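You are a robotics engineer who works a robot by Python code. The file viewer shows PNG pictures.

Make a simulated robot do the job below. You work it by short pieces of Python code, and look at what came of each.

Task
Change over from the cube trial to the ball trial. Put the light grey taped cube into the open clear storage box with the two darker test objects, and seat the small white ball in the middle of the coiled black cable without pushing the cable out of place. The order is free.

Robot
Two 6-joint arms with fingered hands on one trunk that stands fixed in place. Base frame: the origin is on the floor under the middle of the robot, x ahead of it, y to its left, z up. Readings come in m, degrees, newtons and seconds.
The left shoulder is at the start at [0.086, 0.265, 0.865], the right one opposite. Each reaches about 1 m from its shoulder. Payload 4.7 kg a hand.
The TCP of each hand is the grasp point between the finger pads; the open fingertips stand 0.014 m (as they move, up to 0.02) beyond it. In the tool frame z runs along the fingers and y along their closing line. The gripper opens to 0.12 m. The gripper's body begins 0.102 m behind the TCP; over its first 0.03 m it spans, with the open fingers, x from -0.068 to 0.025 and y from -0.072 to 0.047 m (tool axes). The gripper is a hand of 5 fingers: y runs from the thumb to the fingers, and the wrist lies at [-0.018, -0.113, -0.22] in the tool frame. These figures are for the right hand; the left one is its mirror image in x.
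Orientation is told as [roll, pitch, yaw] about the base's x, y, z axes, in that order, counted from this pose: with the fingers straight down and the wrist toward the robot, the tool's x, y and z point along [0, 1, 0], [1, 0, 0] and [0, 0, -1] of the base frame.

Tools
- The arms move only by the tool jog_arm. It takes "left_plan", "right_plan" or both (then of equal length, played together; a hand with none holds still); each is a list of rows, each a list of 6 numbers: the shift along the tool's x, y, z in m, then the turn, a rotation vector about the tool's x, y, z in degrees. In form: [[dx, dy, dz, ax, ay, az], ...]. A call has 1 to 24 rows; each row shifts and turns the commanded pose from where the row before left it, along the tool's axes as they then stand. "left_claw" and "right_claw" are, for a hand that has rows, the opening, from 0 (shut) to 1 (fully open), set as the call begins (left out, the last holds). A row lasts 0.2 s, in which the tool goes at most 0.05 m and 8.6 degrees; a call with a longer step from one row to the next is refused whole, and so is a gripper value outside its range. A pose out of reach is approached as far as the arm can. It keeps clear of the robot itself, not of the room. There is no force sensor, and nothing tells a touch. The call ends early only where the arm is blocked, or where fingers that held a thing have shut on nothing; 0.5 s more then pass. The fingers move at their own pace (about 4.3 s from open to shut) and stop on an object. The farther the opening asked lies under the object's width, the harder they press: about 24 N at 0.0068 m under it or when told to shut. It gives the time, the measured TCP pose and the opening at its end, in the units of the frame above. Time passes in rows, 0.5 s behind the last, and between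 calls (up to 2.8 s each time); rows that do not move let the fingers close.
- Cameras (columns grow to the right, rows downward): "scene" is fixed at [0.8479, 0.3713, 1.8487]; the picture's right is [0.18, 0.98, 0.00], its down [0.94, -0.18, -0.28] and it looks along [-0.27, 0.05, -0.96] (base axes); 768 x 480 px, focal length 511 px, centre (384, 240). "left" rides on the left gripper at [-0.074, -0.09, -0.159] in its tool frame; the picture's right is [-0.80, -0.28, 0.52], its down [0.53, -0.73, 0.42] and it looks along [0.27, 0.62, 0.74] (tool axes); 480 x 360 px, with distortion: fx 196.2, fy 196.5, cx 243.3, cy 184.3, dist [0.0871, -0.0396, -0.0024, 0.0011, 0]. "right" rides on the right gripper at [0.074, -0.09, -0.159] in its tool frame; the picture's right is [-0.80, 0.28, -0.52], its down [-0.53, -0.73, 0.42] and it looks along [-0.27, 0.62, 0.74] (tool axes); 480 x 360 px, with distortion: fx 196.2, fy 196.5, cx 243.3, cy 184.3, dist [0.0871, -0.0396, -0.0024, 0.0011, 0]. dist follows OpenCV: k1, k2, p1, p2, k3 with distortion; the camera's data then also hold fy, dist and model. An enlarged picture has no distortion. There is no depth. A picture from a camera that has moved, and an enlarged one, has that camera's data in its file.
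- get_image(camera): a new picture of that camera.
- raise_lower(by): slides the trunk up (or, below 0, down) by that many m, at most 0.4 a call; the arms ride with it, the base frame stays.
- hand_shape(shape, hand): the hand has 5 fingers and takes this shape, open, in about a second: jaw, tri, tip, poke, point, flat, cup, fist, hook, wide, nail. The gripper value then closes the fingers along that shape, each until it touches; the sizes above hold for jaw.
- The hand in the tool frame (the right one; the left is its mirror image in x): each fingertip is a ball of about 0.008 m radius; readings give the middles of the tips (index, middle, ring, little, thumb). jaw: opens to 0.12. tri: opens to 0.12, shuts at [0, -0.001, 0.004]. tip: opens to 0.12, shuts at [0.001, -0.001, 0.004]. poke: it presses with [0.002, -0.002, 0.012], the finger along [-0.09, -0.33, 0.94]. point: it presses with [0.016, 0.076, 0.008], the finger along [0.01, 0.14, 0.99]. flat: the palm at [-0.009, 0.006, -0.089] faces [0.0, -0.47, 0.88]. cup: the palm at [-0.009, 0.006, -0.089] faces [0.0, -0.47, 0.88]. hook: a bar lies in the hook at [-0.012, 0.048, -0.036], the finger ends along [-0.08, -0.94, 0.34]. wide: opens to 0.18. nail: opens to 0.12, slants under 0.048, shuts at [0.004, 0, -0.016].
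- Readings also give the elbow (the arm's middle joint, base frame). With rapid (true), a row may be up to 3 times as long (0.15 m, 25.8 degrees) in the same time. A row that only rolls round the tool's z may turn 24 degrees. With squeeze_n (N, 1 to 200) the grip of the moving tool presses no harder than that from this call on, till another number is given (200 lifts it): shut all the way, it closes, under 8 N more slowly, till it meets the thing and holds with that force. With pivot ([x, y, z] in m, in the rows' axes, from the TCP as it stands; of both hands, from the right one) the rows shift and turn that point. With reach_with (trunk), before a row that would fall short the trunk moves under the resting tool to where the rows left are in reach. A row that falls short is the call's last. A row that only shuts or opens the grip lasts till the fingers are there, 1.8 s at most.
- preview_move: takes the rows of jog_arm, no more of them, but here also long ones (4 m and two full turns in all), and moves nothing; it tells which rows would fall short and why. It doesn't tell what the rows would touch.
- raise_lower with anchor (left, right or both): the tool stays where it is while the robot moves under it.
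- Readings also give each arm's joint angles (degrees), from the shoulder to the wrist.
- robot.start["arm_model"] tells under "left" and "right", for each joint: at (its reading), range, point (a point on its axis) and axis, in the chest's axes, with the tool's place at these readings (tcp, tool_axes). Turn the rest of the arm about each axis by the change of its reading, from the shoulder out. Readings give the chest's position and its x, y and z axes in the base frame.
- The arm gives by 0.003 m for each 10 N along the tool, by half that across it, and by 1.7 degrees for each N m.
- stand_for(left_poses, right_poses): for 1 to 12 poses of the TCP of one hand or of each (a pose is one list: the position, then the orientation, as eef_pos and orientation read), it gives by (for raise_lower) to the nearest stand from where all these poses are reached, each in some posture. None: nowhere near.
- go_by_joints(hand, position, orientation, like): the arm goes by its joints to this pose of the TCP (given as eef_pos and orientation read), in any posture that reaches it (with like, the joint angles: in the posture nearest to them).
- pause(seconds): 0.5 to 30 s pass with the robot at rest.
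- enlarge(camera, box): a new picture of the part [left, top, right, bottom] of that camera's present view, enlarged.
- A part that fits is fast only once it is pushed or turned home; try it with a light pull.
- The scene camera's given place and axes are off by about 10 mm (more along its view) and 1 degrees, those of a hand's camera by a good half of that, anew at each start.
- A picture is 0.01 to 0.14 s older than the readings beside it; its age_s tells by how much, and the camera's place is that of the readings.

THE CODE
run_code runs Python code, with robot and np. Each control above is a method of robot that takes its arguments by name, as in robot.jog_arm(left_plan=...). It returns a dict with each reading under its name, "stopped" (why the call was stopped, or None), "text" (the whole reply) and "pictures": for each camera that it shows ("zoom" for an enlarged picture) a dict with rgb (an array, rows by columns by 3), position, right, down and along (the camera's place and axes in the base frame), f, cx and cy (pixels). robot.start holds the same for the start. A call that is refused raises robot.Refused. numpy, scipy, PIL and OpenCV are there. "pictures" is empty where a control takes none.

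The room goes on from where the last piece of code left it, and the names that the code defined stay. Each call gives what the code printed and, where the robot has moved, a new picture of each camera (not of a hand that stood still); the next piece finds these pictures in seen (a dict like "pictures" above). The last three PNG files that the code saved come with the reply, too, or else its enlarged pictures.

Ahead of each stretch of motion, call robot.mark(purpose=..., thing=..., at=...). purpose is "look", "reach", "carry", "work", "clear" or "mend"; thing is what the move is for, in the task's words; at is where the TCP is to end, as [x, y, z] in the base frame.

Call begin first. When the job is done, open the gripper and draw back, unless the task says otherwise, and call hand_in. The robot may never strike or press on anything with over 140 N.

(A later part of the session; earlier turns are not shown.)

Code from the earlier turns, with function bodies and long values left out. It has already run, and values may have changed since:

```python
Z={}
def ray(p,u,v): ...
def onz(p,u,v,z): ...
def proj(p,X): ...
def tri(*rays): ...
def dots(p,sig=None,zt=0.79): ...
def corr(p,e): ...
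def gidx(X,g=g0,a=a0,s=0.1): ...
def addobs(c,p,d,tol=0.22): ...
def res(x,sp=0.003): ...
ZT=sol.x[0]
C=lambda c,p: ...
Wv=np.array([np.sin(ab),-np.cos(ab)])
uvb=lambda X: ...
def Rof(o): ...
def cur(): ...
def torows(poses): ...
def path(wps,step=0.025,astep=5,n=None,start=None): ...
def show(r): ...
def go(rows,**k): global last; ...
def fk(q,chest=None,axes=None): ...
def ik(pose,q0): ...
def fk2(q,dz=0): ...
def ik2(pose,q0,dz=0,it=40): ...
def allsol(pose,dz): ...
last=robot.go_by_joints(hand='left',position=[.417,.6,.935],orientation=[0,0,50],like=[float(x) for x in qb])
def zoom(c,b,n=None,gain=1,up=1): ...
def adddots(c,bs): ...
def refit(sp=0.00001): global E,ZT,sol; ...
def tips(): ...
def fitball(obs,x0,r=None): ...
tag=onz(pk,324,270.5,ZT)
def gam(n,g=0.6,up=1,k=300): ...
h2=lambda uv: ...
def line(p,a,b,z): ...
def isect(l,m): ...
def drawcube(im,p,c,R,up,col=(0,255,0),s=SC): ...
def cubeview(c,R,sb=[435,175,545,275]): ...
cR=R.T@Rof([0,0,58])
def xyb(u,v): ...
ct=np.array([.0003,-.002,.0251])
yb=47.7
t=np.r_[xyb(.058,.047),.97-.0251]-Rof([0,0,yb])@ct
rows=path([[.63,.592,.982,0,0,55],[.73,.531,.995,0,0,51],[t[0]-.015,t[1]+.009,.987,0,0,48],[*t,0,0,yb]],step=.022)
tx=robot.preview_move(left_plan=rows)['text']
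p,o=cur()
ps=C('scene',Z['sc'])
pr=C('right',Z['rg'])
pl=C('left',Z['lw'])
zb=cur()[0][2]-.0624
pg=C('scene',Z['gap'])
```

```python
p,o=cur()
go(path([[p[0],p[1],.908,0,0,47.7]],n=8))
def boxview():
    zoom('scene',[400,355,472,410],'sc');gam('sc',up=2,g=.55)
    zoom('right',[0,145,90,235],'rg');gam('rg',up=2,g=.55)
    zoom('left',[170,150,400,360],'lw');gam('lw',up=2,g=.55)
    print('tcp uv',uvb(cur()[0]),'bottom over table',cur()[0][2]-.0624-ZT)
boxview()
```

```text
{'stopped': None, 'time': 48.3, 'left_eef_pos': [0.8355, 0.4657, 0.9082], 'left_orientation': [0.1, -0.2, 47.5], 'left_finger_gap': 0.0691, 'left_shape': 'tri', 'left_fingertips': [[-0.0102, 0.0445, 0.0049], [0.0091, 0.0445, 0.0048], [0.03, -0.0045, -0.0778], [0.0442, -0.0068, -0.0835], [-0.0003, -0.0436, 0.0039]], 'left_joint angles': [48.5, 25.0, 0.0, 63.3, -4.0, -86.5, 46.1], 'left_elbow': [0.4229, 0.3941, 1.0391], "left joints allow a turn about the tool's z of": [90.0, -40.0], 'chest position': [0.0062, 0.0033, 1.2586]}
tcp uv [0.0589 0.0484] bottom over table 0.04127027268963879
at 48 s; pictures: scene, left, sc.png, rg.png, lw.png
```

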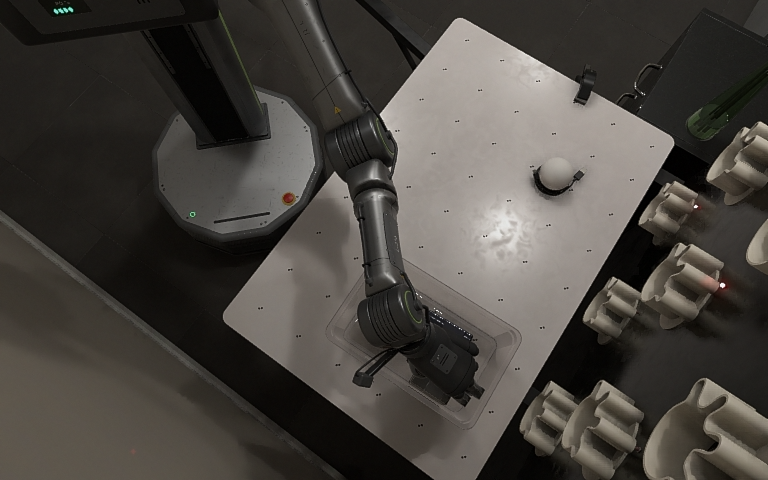

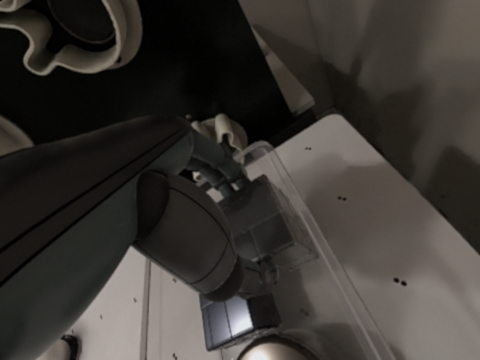

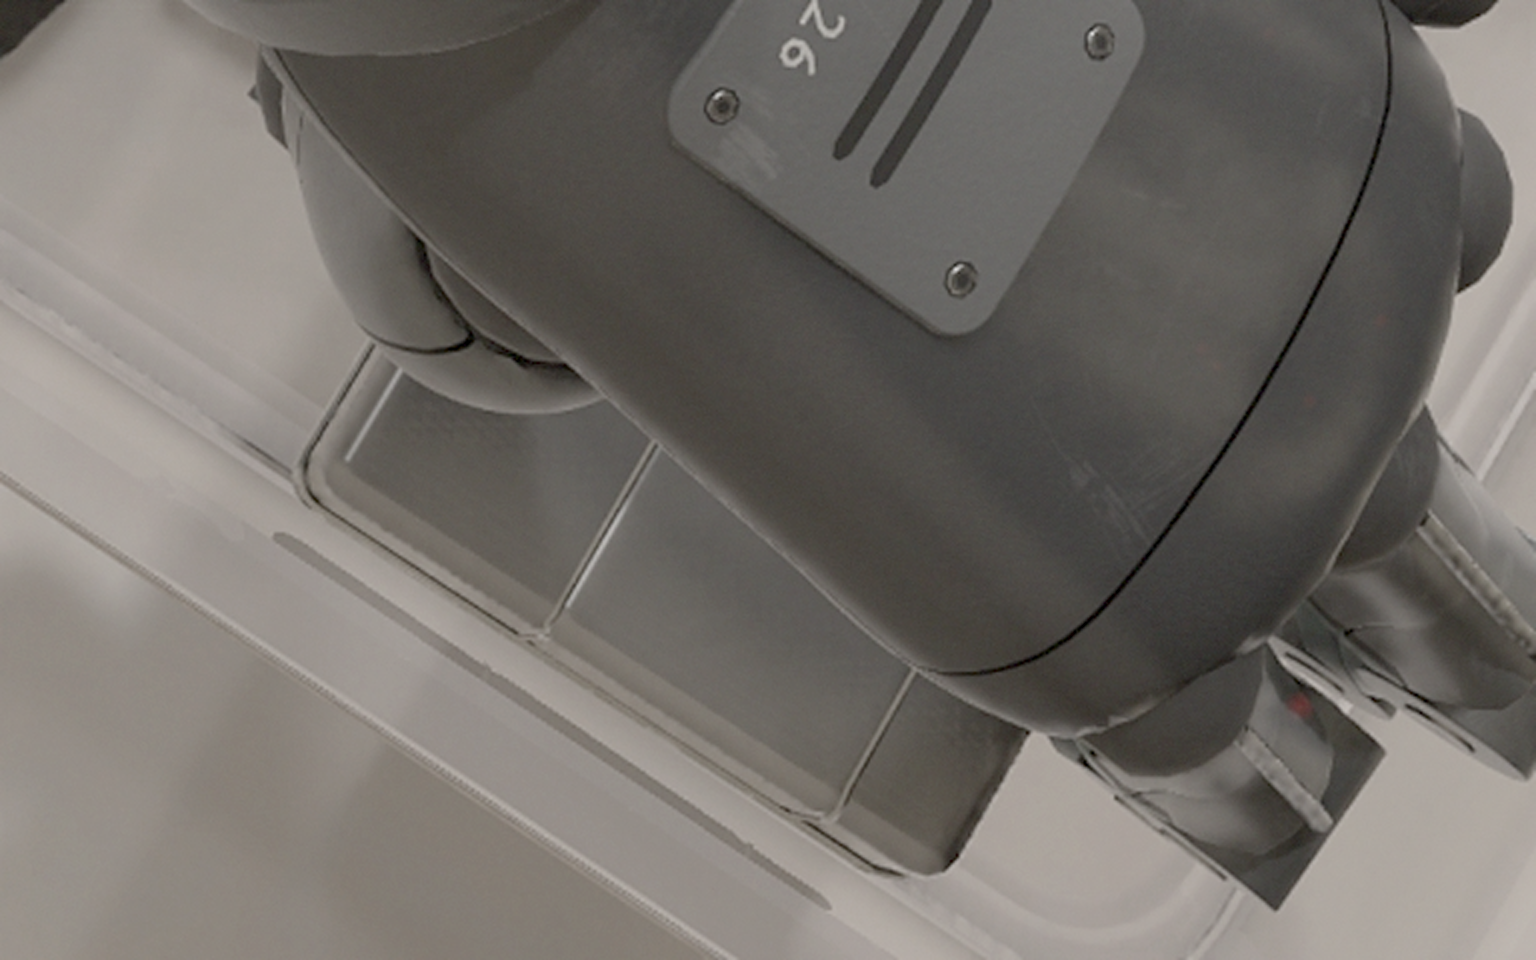

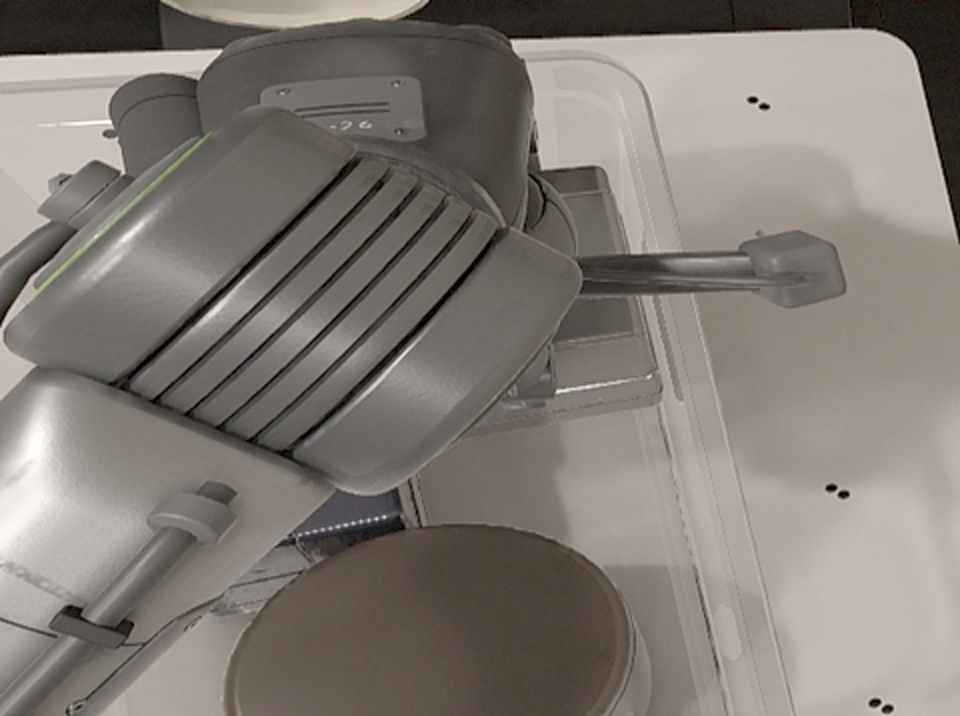

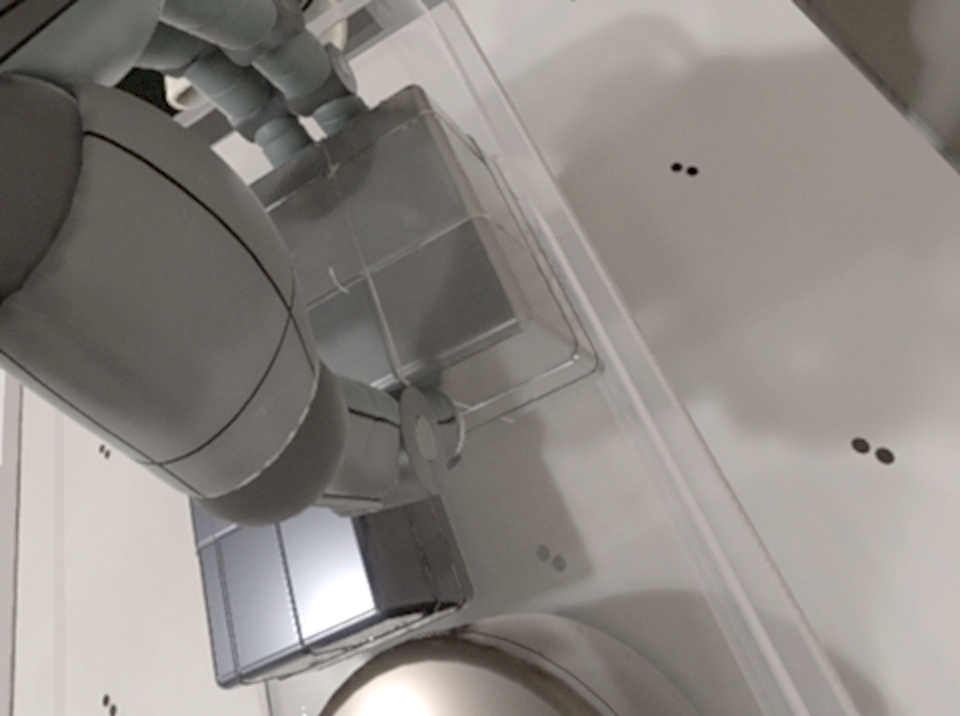

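```python
robot.mark(purpose='carry',thing='light grey taped cube',at=[*map(float,xyb(.058,.0395)),.871])
go([[d,0,0,0,0,0] for d in(.002,.0025,.0025,.0025,.002)])
boxview()
```

```text
{'stopped': None, 'time': 49.9, 'left_eef_pos': [0.826, 0.4733, 0.9084], 'left_orientation': [-0.1, -0.4, 47.5], 'left_finger_gap': 0.0691, 'left_shape': 'tri', 'left_fingertips': [[-0.0102, 0.0445, 0.0049], [0.0091, 0.0445, 0.0048], [0.03, -0.0045, -0.0778], [0.0442, -0.0068, -0.0835], [-0.0011, -0.0439, 0.0045]], 'left_joint angles': [47.0, 25.8, 0.0, 65.8, -3.2, -87.5, 45.9], 'left_elbow': [0.4164, 0.4016, 1.0332], "left joints allow a turn about the tool's z of": [90.0, -50.0], 'chest position': [0.0062, 0.0032, 1.2586]}
tcp uv [0.0581 0.0363] bottom over table 0.041470272689638765
at 50 s; pictures: scene, left, sc.png, rg.png, lw.png
```

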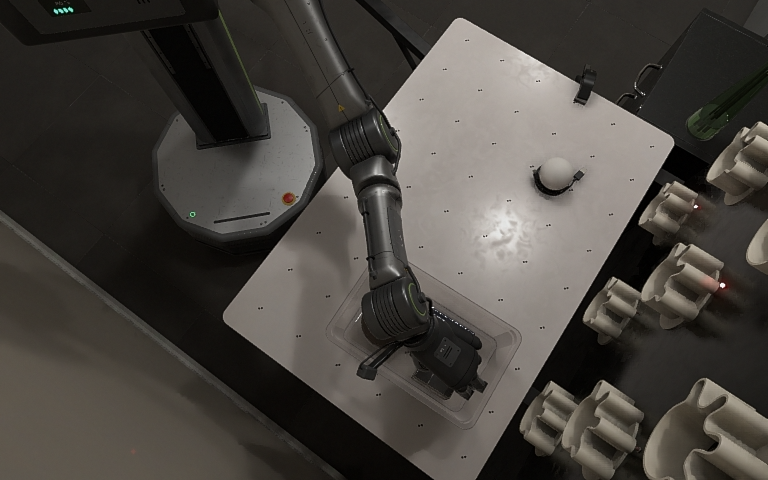

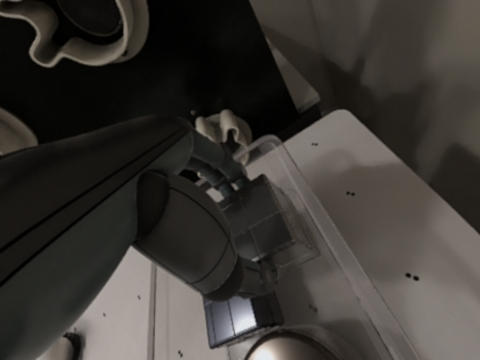

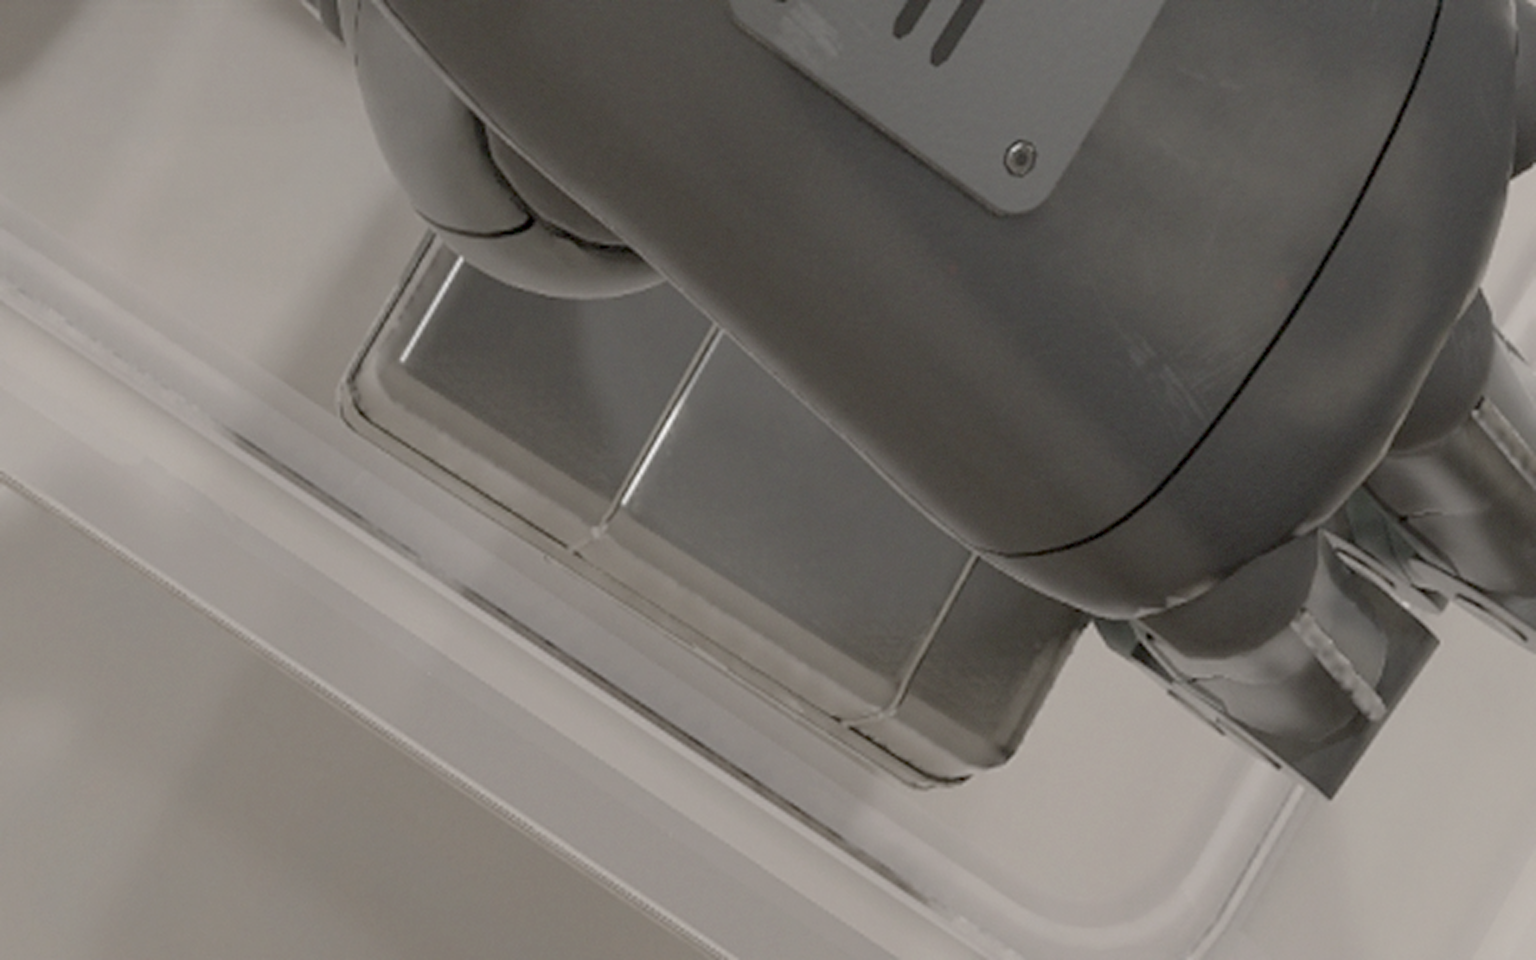

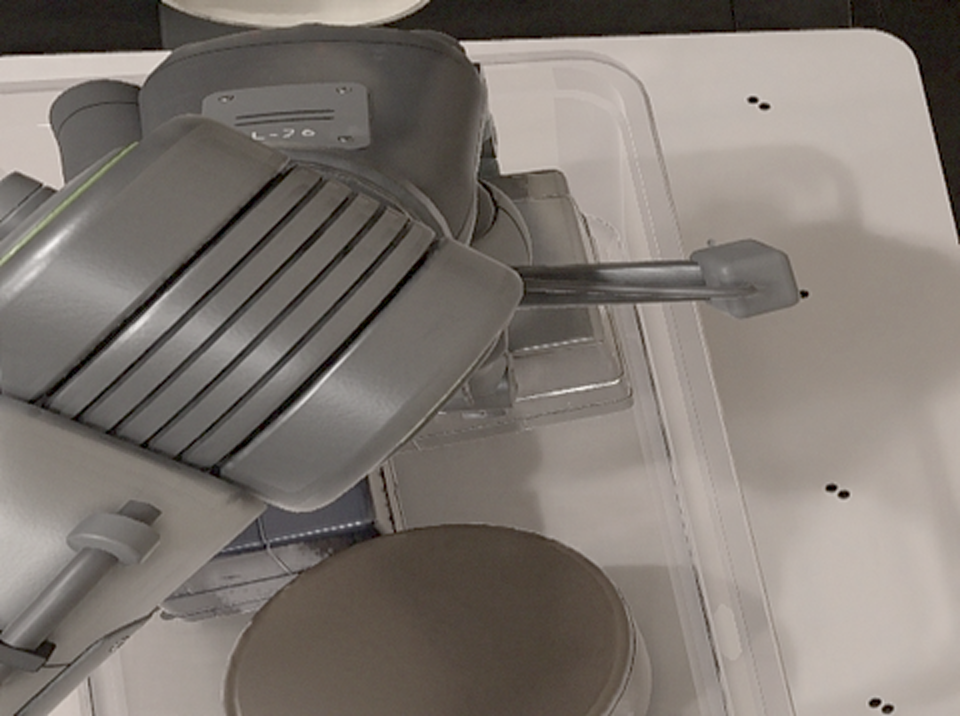

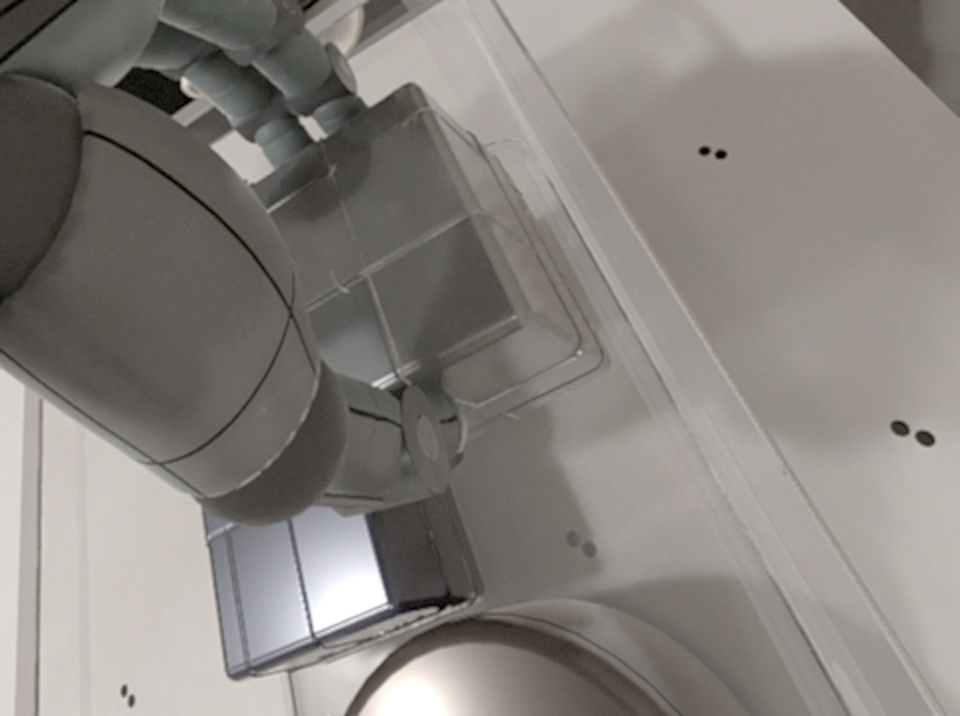

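```python
p,o=cur();xy=xyb(.058,.0387)
go(path([[*(xy-.0005*Wv),p[2]-.006,0,0,47.5],[*xy,ZT+.0624+.0035,0,0,47.5]],n=8))
boxview()
```

```text
{'stopped': None, 'time': 51.9, 'left_eef_pos': [0.8266, 0.4718, 0.871], 'left_orientation': [-0.2, 0.2, 47.9], 'left_finger_gap': 0.069, 'left_shape': 'tri', 'left_fingertips': [[-0.0102, 0.0445, 0.0049], [0.0091, 0.0445, 0.0048], [0.03, -0.0045, -0.0778], [0.0442, -0.0068, -0.0835], [-0.0012, -0.0442, 0.0041]], 'left_joint angles': [45.9, 24.5, 0.0, 62.1, -4.0, -83.1, 47.3], 'left_elbow': [0.412, 0.3974, 1.0204], "left joints allow a turn about the tool's z of": [90.0, -40.0], 'chest position': [0.0061, 0.0033, 1.2586]}
tcp uv [0.0574 0.0378] bottom over table 0.004070272689638776
at 52 s; pictures: scene, left, sc.png, rg.png, lw.png
```

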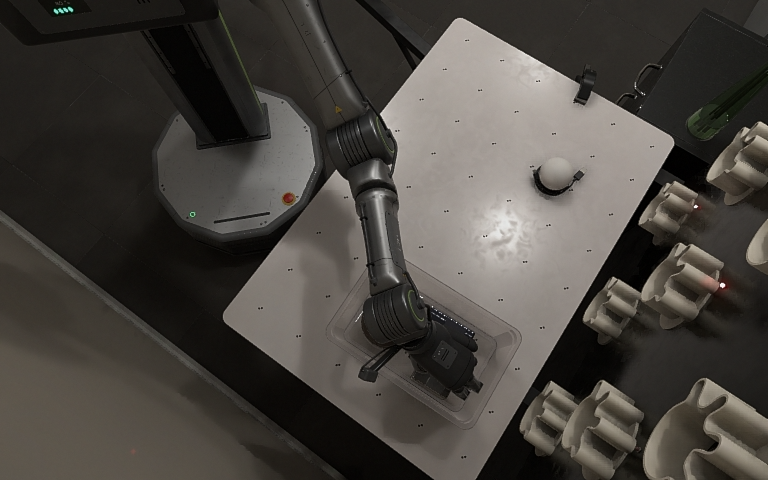

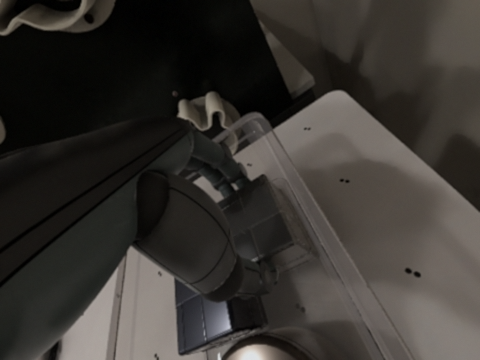

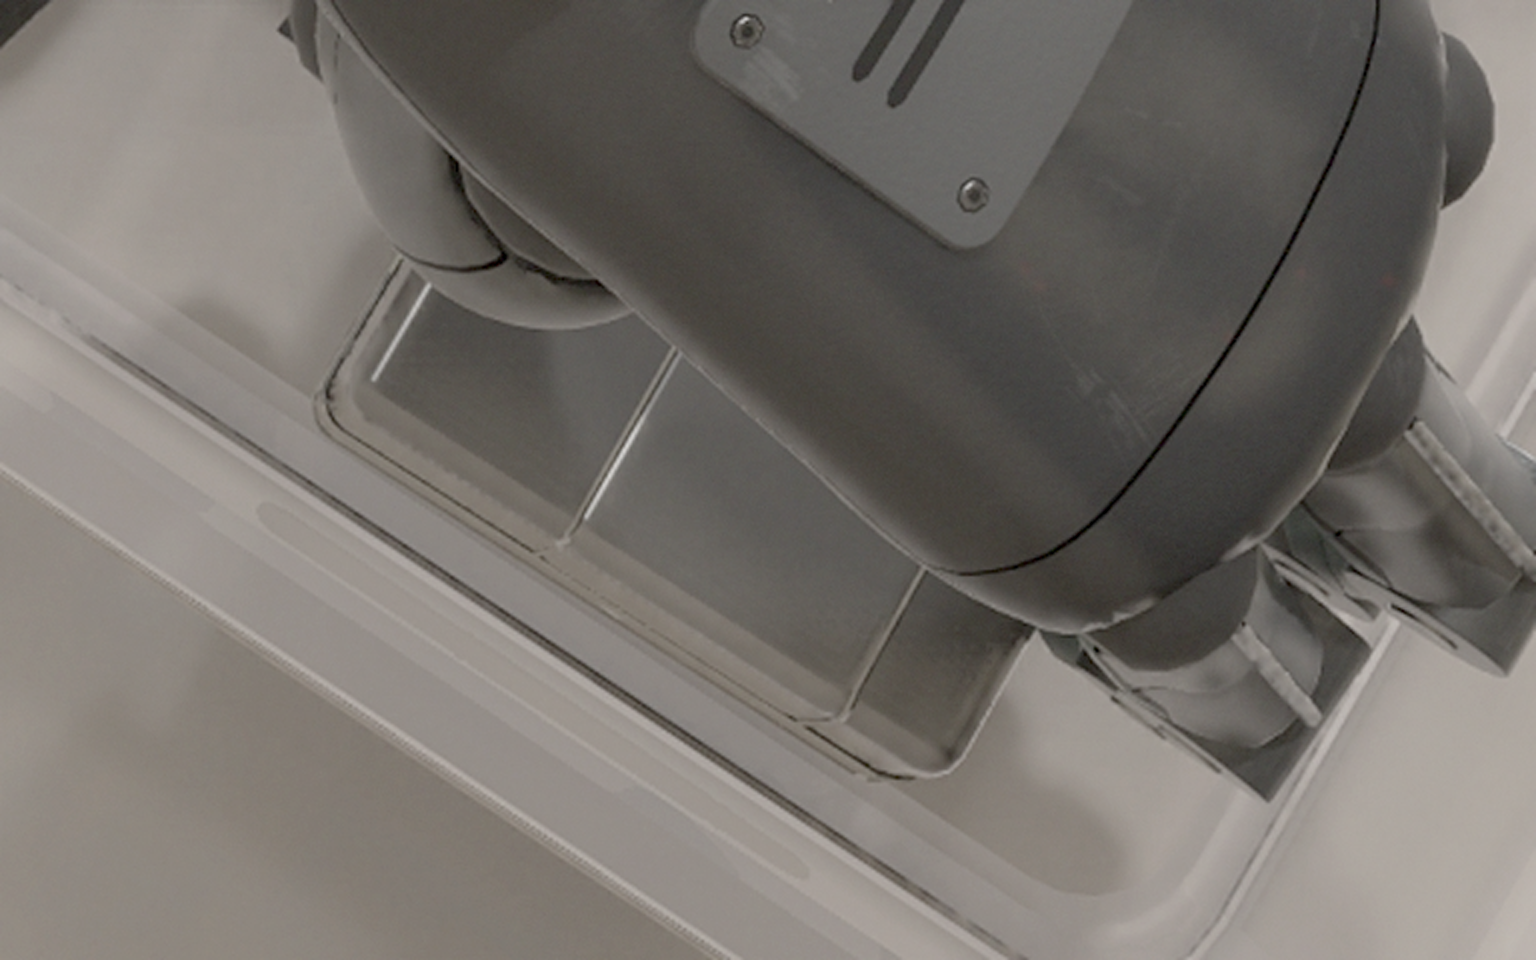

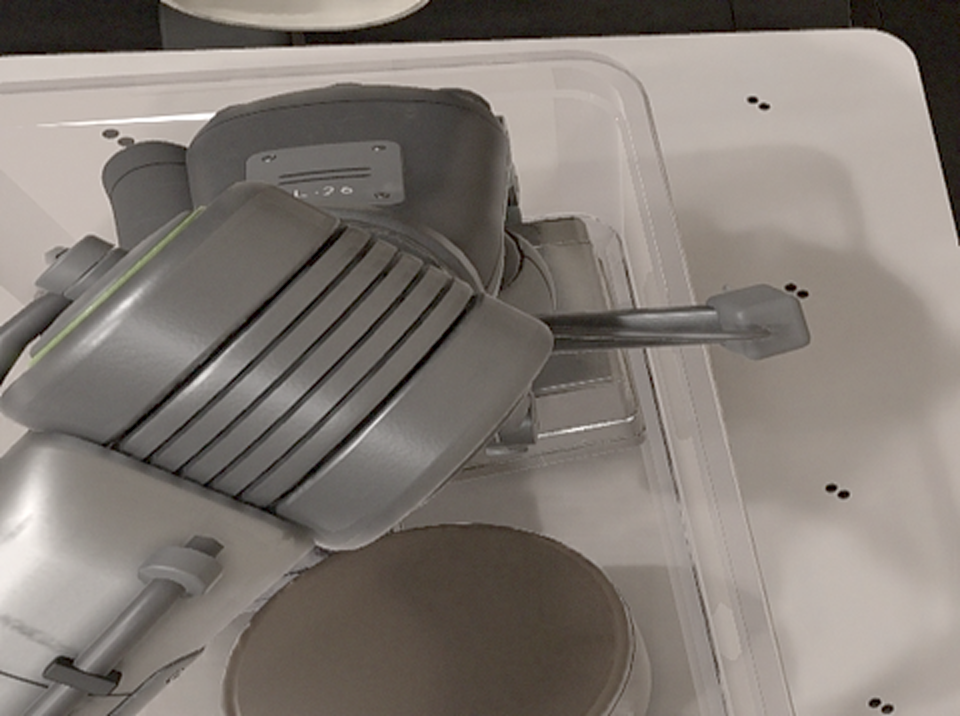

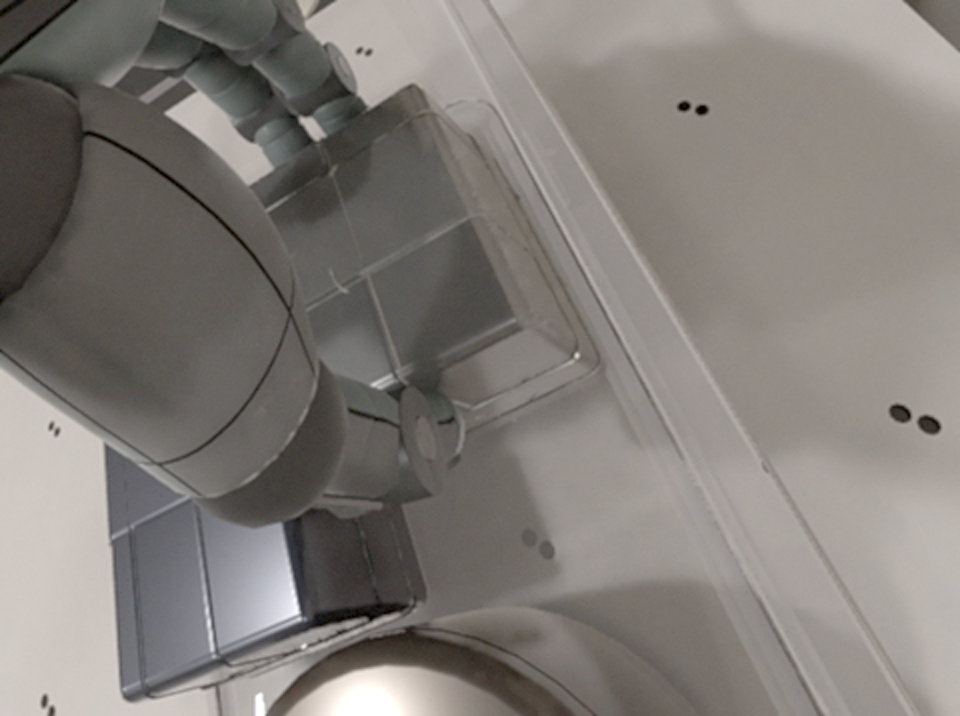

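```python
robot.mark(purpose='clear',thing='light grey taped cube',at=[.68,.44,1.03])
go([[0,0,.001,0,0,0],[0]*6,[0]*6],left_claw=0.73)
p,o=cur()
rows=path([[p[0],p[1],.92,0,0,47.7],[p[0]-.02,p[1]-.005,.975,0,0,47.7],[.68,.44,1.03,0,0,47.7]],step=.025)
tx=robot.preview_move(left_plan=rows)['text'];print(tx)
if last['left_finger_gap']>.082 and 'every row' in tx: go(rows)
zoom('scene',[320,270,540,440],'sc');gam('sc',up=1,g=.6)
zoom('scene',[522,150,594,204],'sb',1.4)
zoom('left',[180,40,440,260],'lw');gam('lw',up=2,g=.55);
```

```text
{'stopped': None, 'time': 53.2, 'left_eef_pos': [0.8268, 0.4711, 0.8708], 'left_orientation': [-0.2, 0.2, 47.9], 'left_finger_gap': 0.0876, 'left_shape': 'tri', 'left_fingertips': [[-0.0105, 0.0518, 0.0057], [0.0099, 0.0526, 0.0052], [0.0295, -0.0089, -0.0712], [0.044, -0.0088, -0.0786], [0.0007, -0.054, 0.0039]], 'left_joint angles': [45.9, 24.5, 0.0, 61.8, -4.1, -82.9, 47.3], 'left_elbow': [0.412, 0.3974, 1.0204], "left joints allow a turn about the tool's z of": [90.0, -40.0], 'chest position': [0.0058, 0.0031, 1.2587]}
left hand would fall short: row 11, 12, 13 (row 11: joint 5 at its end (1 is at the shoulder); short by 0.008 m and 0.0 degrees; the last pose is in reach with the trunk moved by 0.05 m; with reach_with the robot looks for a place from which the rows are in reach)
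left fingertips at the last pose, as now bent (base frame): [[0.723, 0.472, 1.024], [0.708, 0.486, 1.024], [0.653, 0.454, 1.1], [0.642, 0.463, 1.107], [0.644, 0.4, 1.025]]
at 53 s; pictures: scene, left, sc.png, sb.png, lw.png
```

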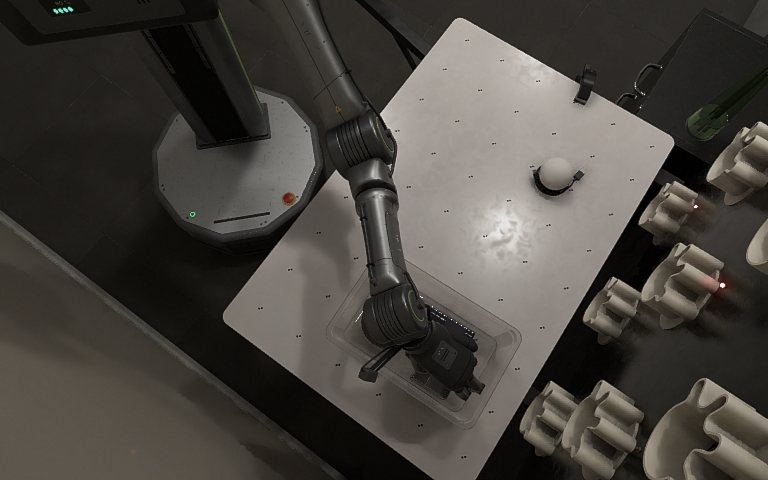

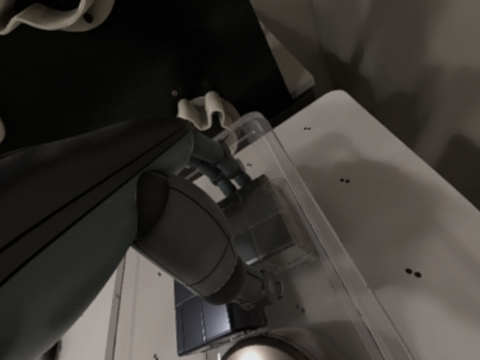

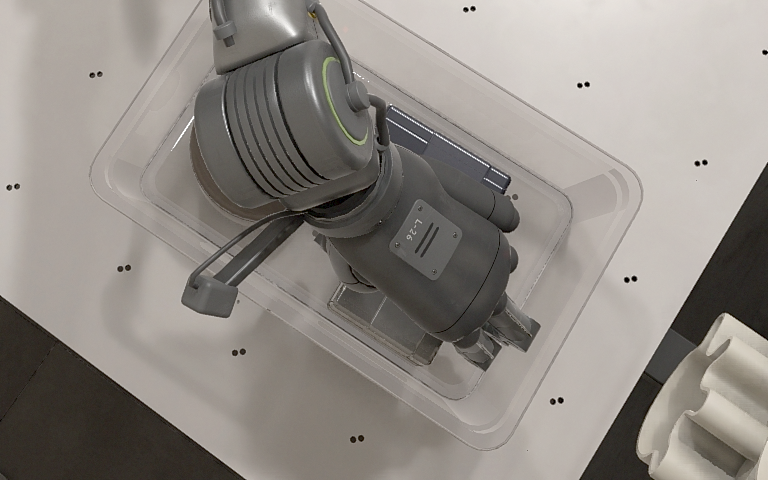

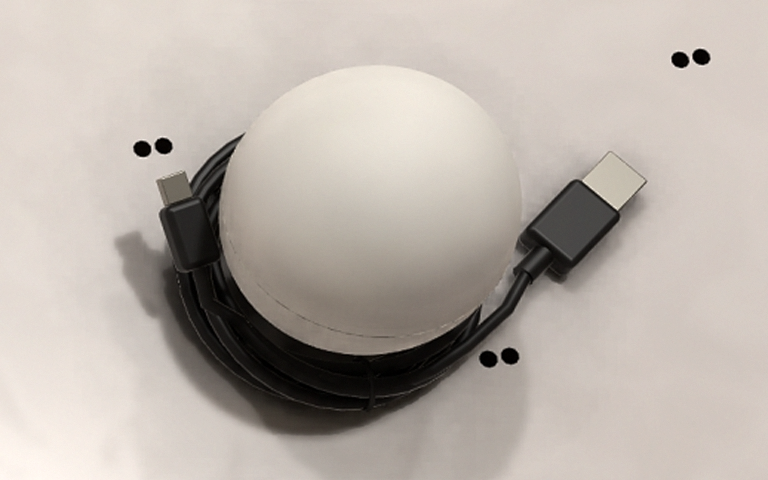

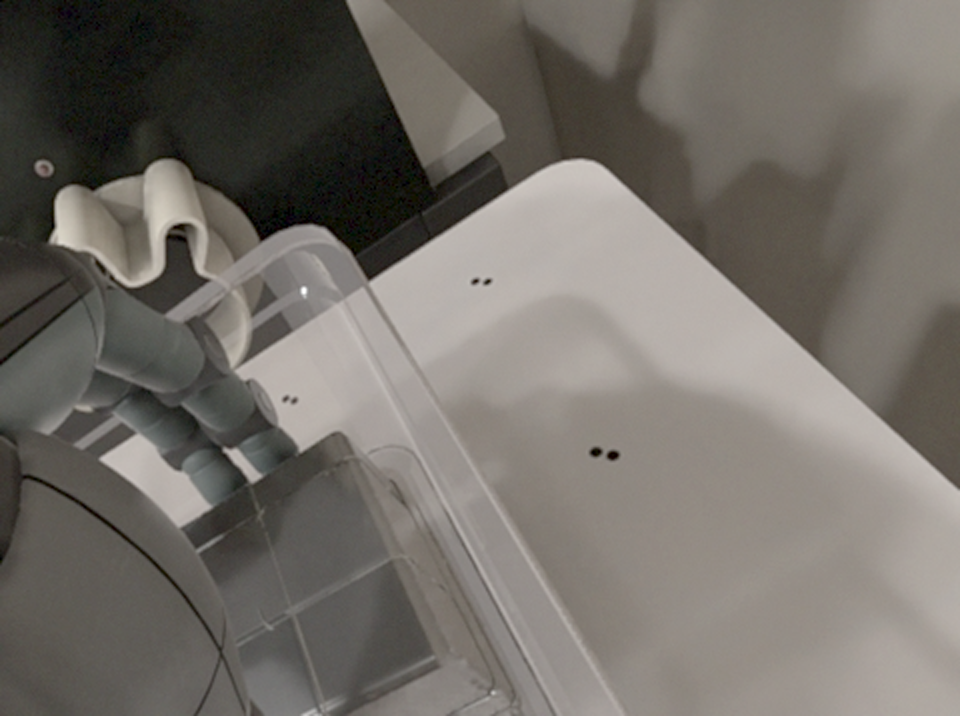

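```python
robot.mark(purpose='clear',thing='light grey taped cube',at=[.68,.56,1.0])
p,o=cur()
rows=path([[p[0],p[1],.92,0,0,47.7],[p[0]-.02,p[1]+.012,.97,0,0,47.7],[.68,.56,1.0,0,0,47.7]],step=.025)
tx=robot.preview_move(left_plan=rows)['text'];print(tx)
if 'every row' in tx: go(rows)
zoom('scene',[320,270,540,440],'sc');gam('sc',up=2,g=.6)
zoom('scene',[522,150,594,204],'sb',1.4)
zoom('right',[0,145,100,260],'rg');gam('rg',up=2,g=.55);
```

```text
every row is in reach
left fingertips at the last pose, as now bent (base frame): [[0.723, 0.592, 0.994], [0.709, 0.606, 0.994], [0.653, 0.574, 1.07], [0.643, 0.583, 1.077], [0.645, 0.521, 0.995]]
{'stopped': None, 'time': 56.5, 'left_eef_pos': [0.6814, 0.5596, 0.9995], 'left_orientation': [0.1, 0.0, 47.7], 'left_finger_gap': 0.088, 'left_shape': 'tri', 'left_fingertips': [[-0.0105, 0.0518, 0.0057], [0.0099, 0.0526, 0.0052], [0.0299, -0.0076, -0.0667], [0.0433, -0.0103, -0.0738], [0.0007, -0.054, 0.0039]], 'left_joint angles': [34.1, 45.6, 0.0, 97.4, 17.8, -106.3, 49.5], 'left_elbow': [0.3194, 0.5462, 1.0439], "left joints allow a turn about the tool's z of": [130.0, -10.0], 'chest position': [0.006, 0.0034, 1.2594]}
at 56 s; pictures: scene, left, sc.png, sb.png, rg.png
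```

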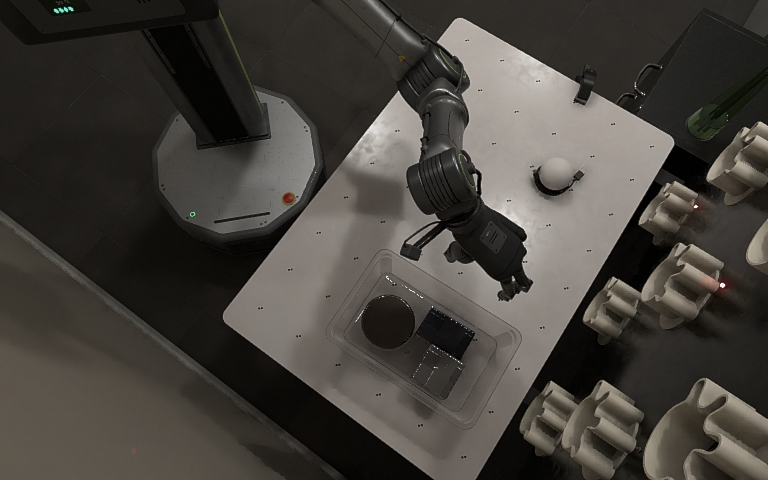

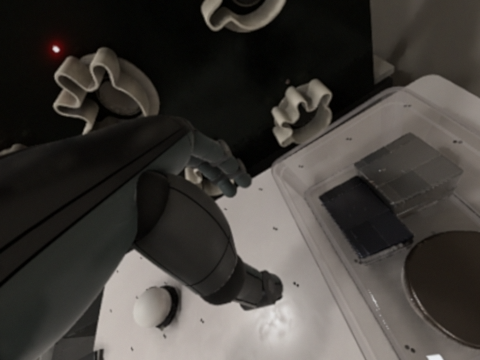

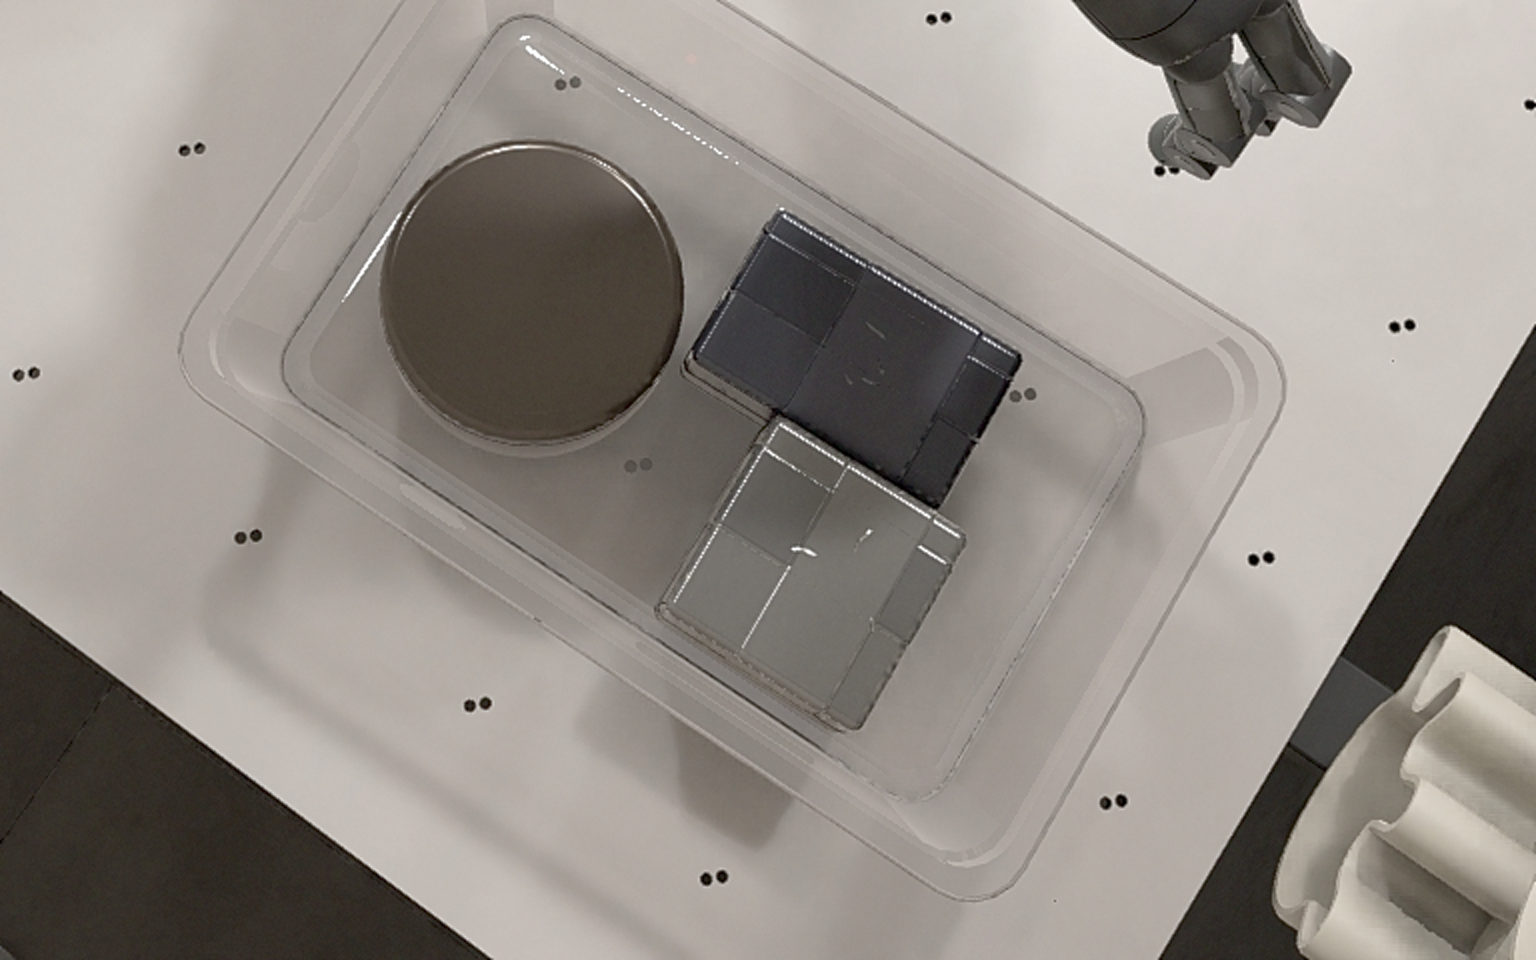

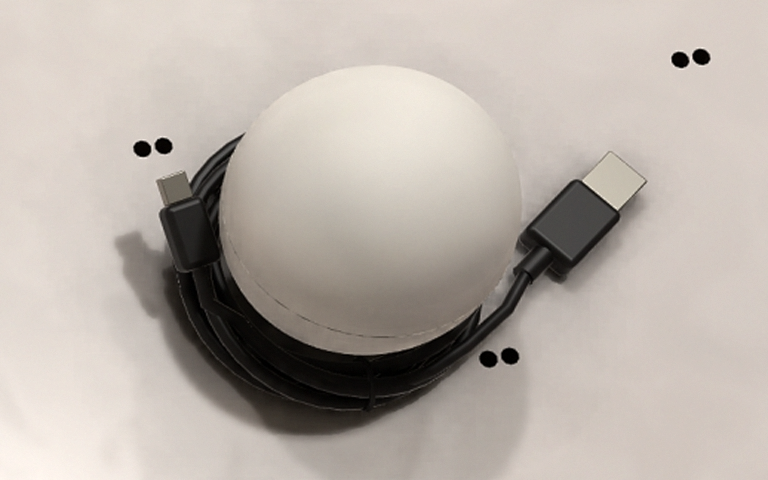

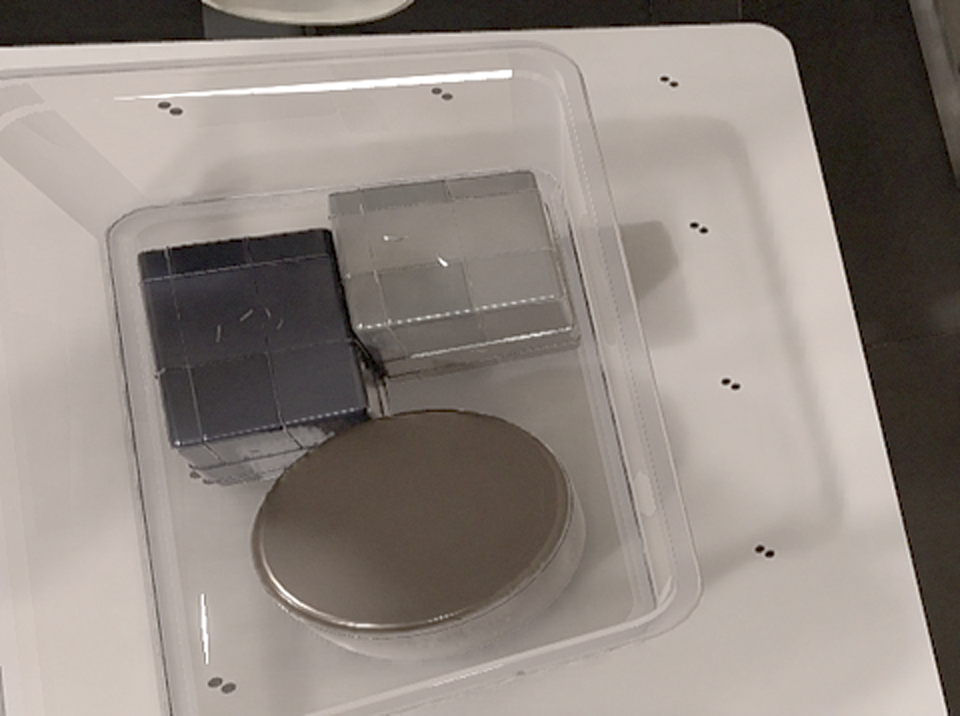

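```python
ps=C('scene',Z['sc']);pr=C('right',Z['rg'])
print('cube top over table',tri(ray(ps,*h2((805,551))),ray(pr,*h2((442,261))))[0][2]-ZT)
print('blue shift',tri(ray(ps,*h2((831,341))),ray(pr,*h2((269,353))))[0]-[.76,.4846,.8704])
print('ball off centre',onz(C('scene',Z['sb']),371,210,ZT+.0352)[:2]-tag[:2])
```

```text
cube top over table 0.0757148720879881
blue shift [-0.0056  0.0076 -0.003 ]
ball off centre [-0.0014  0.0005]
at 56 s; pictures: none, as the robot has not moved
```

Request:
hand_in()

```text
Handed in.
```

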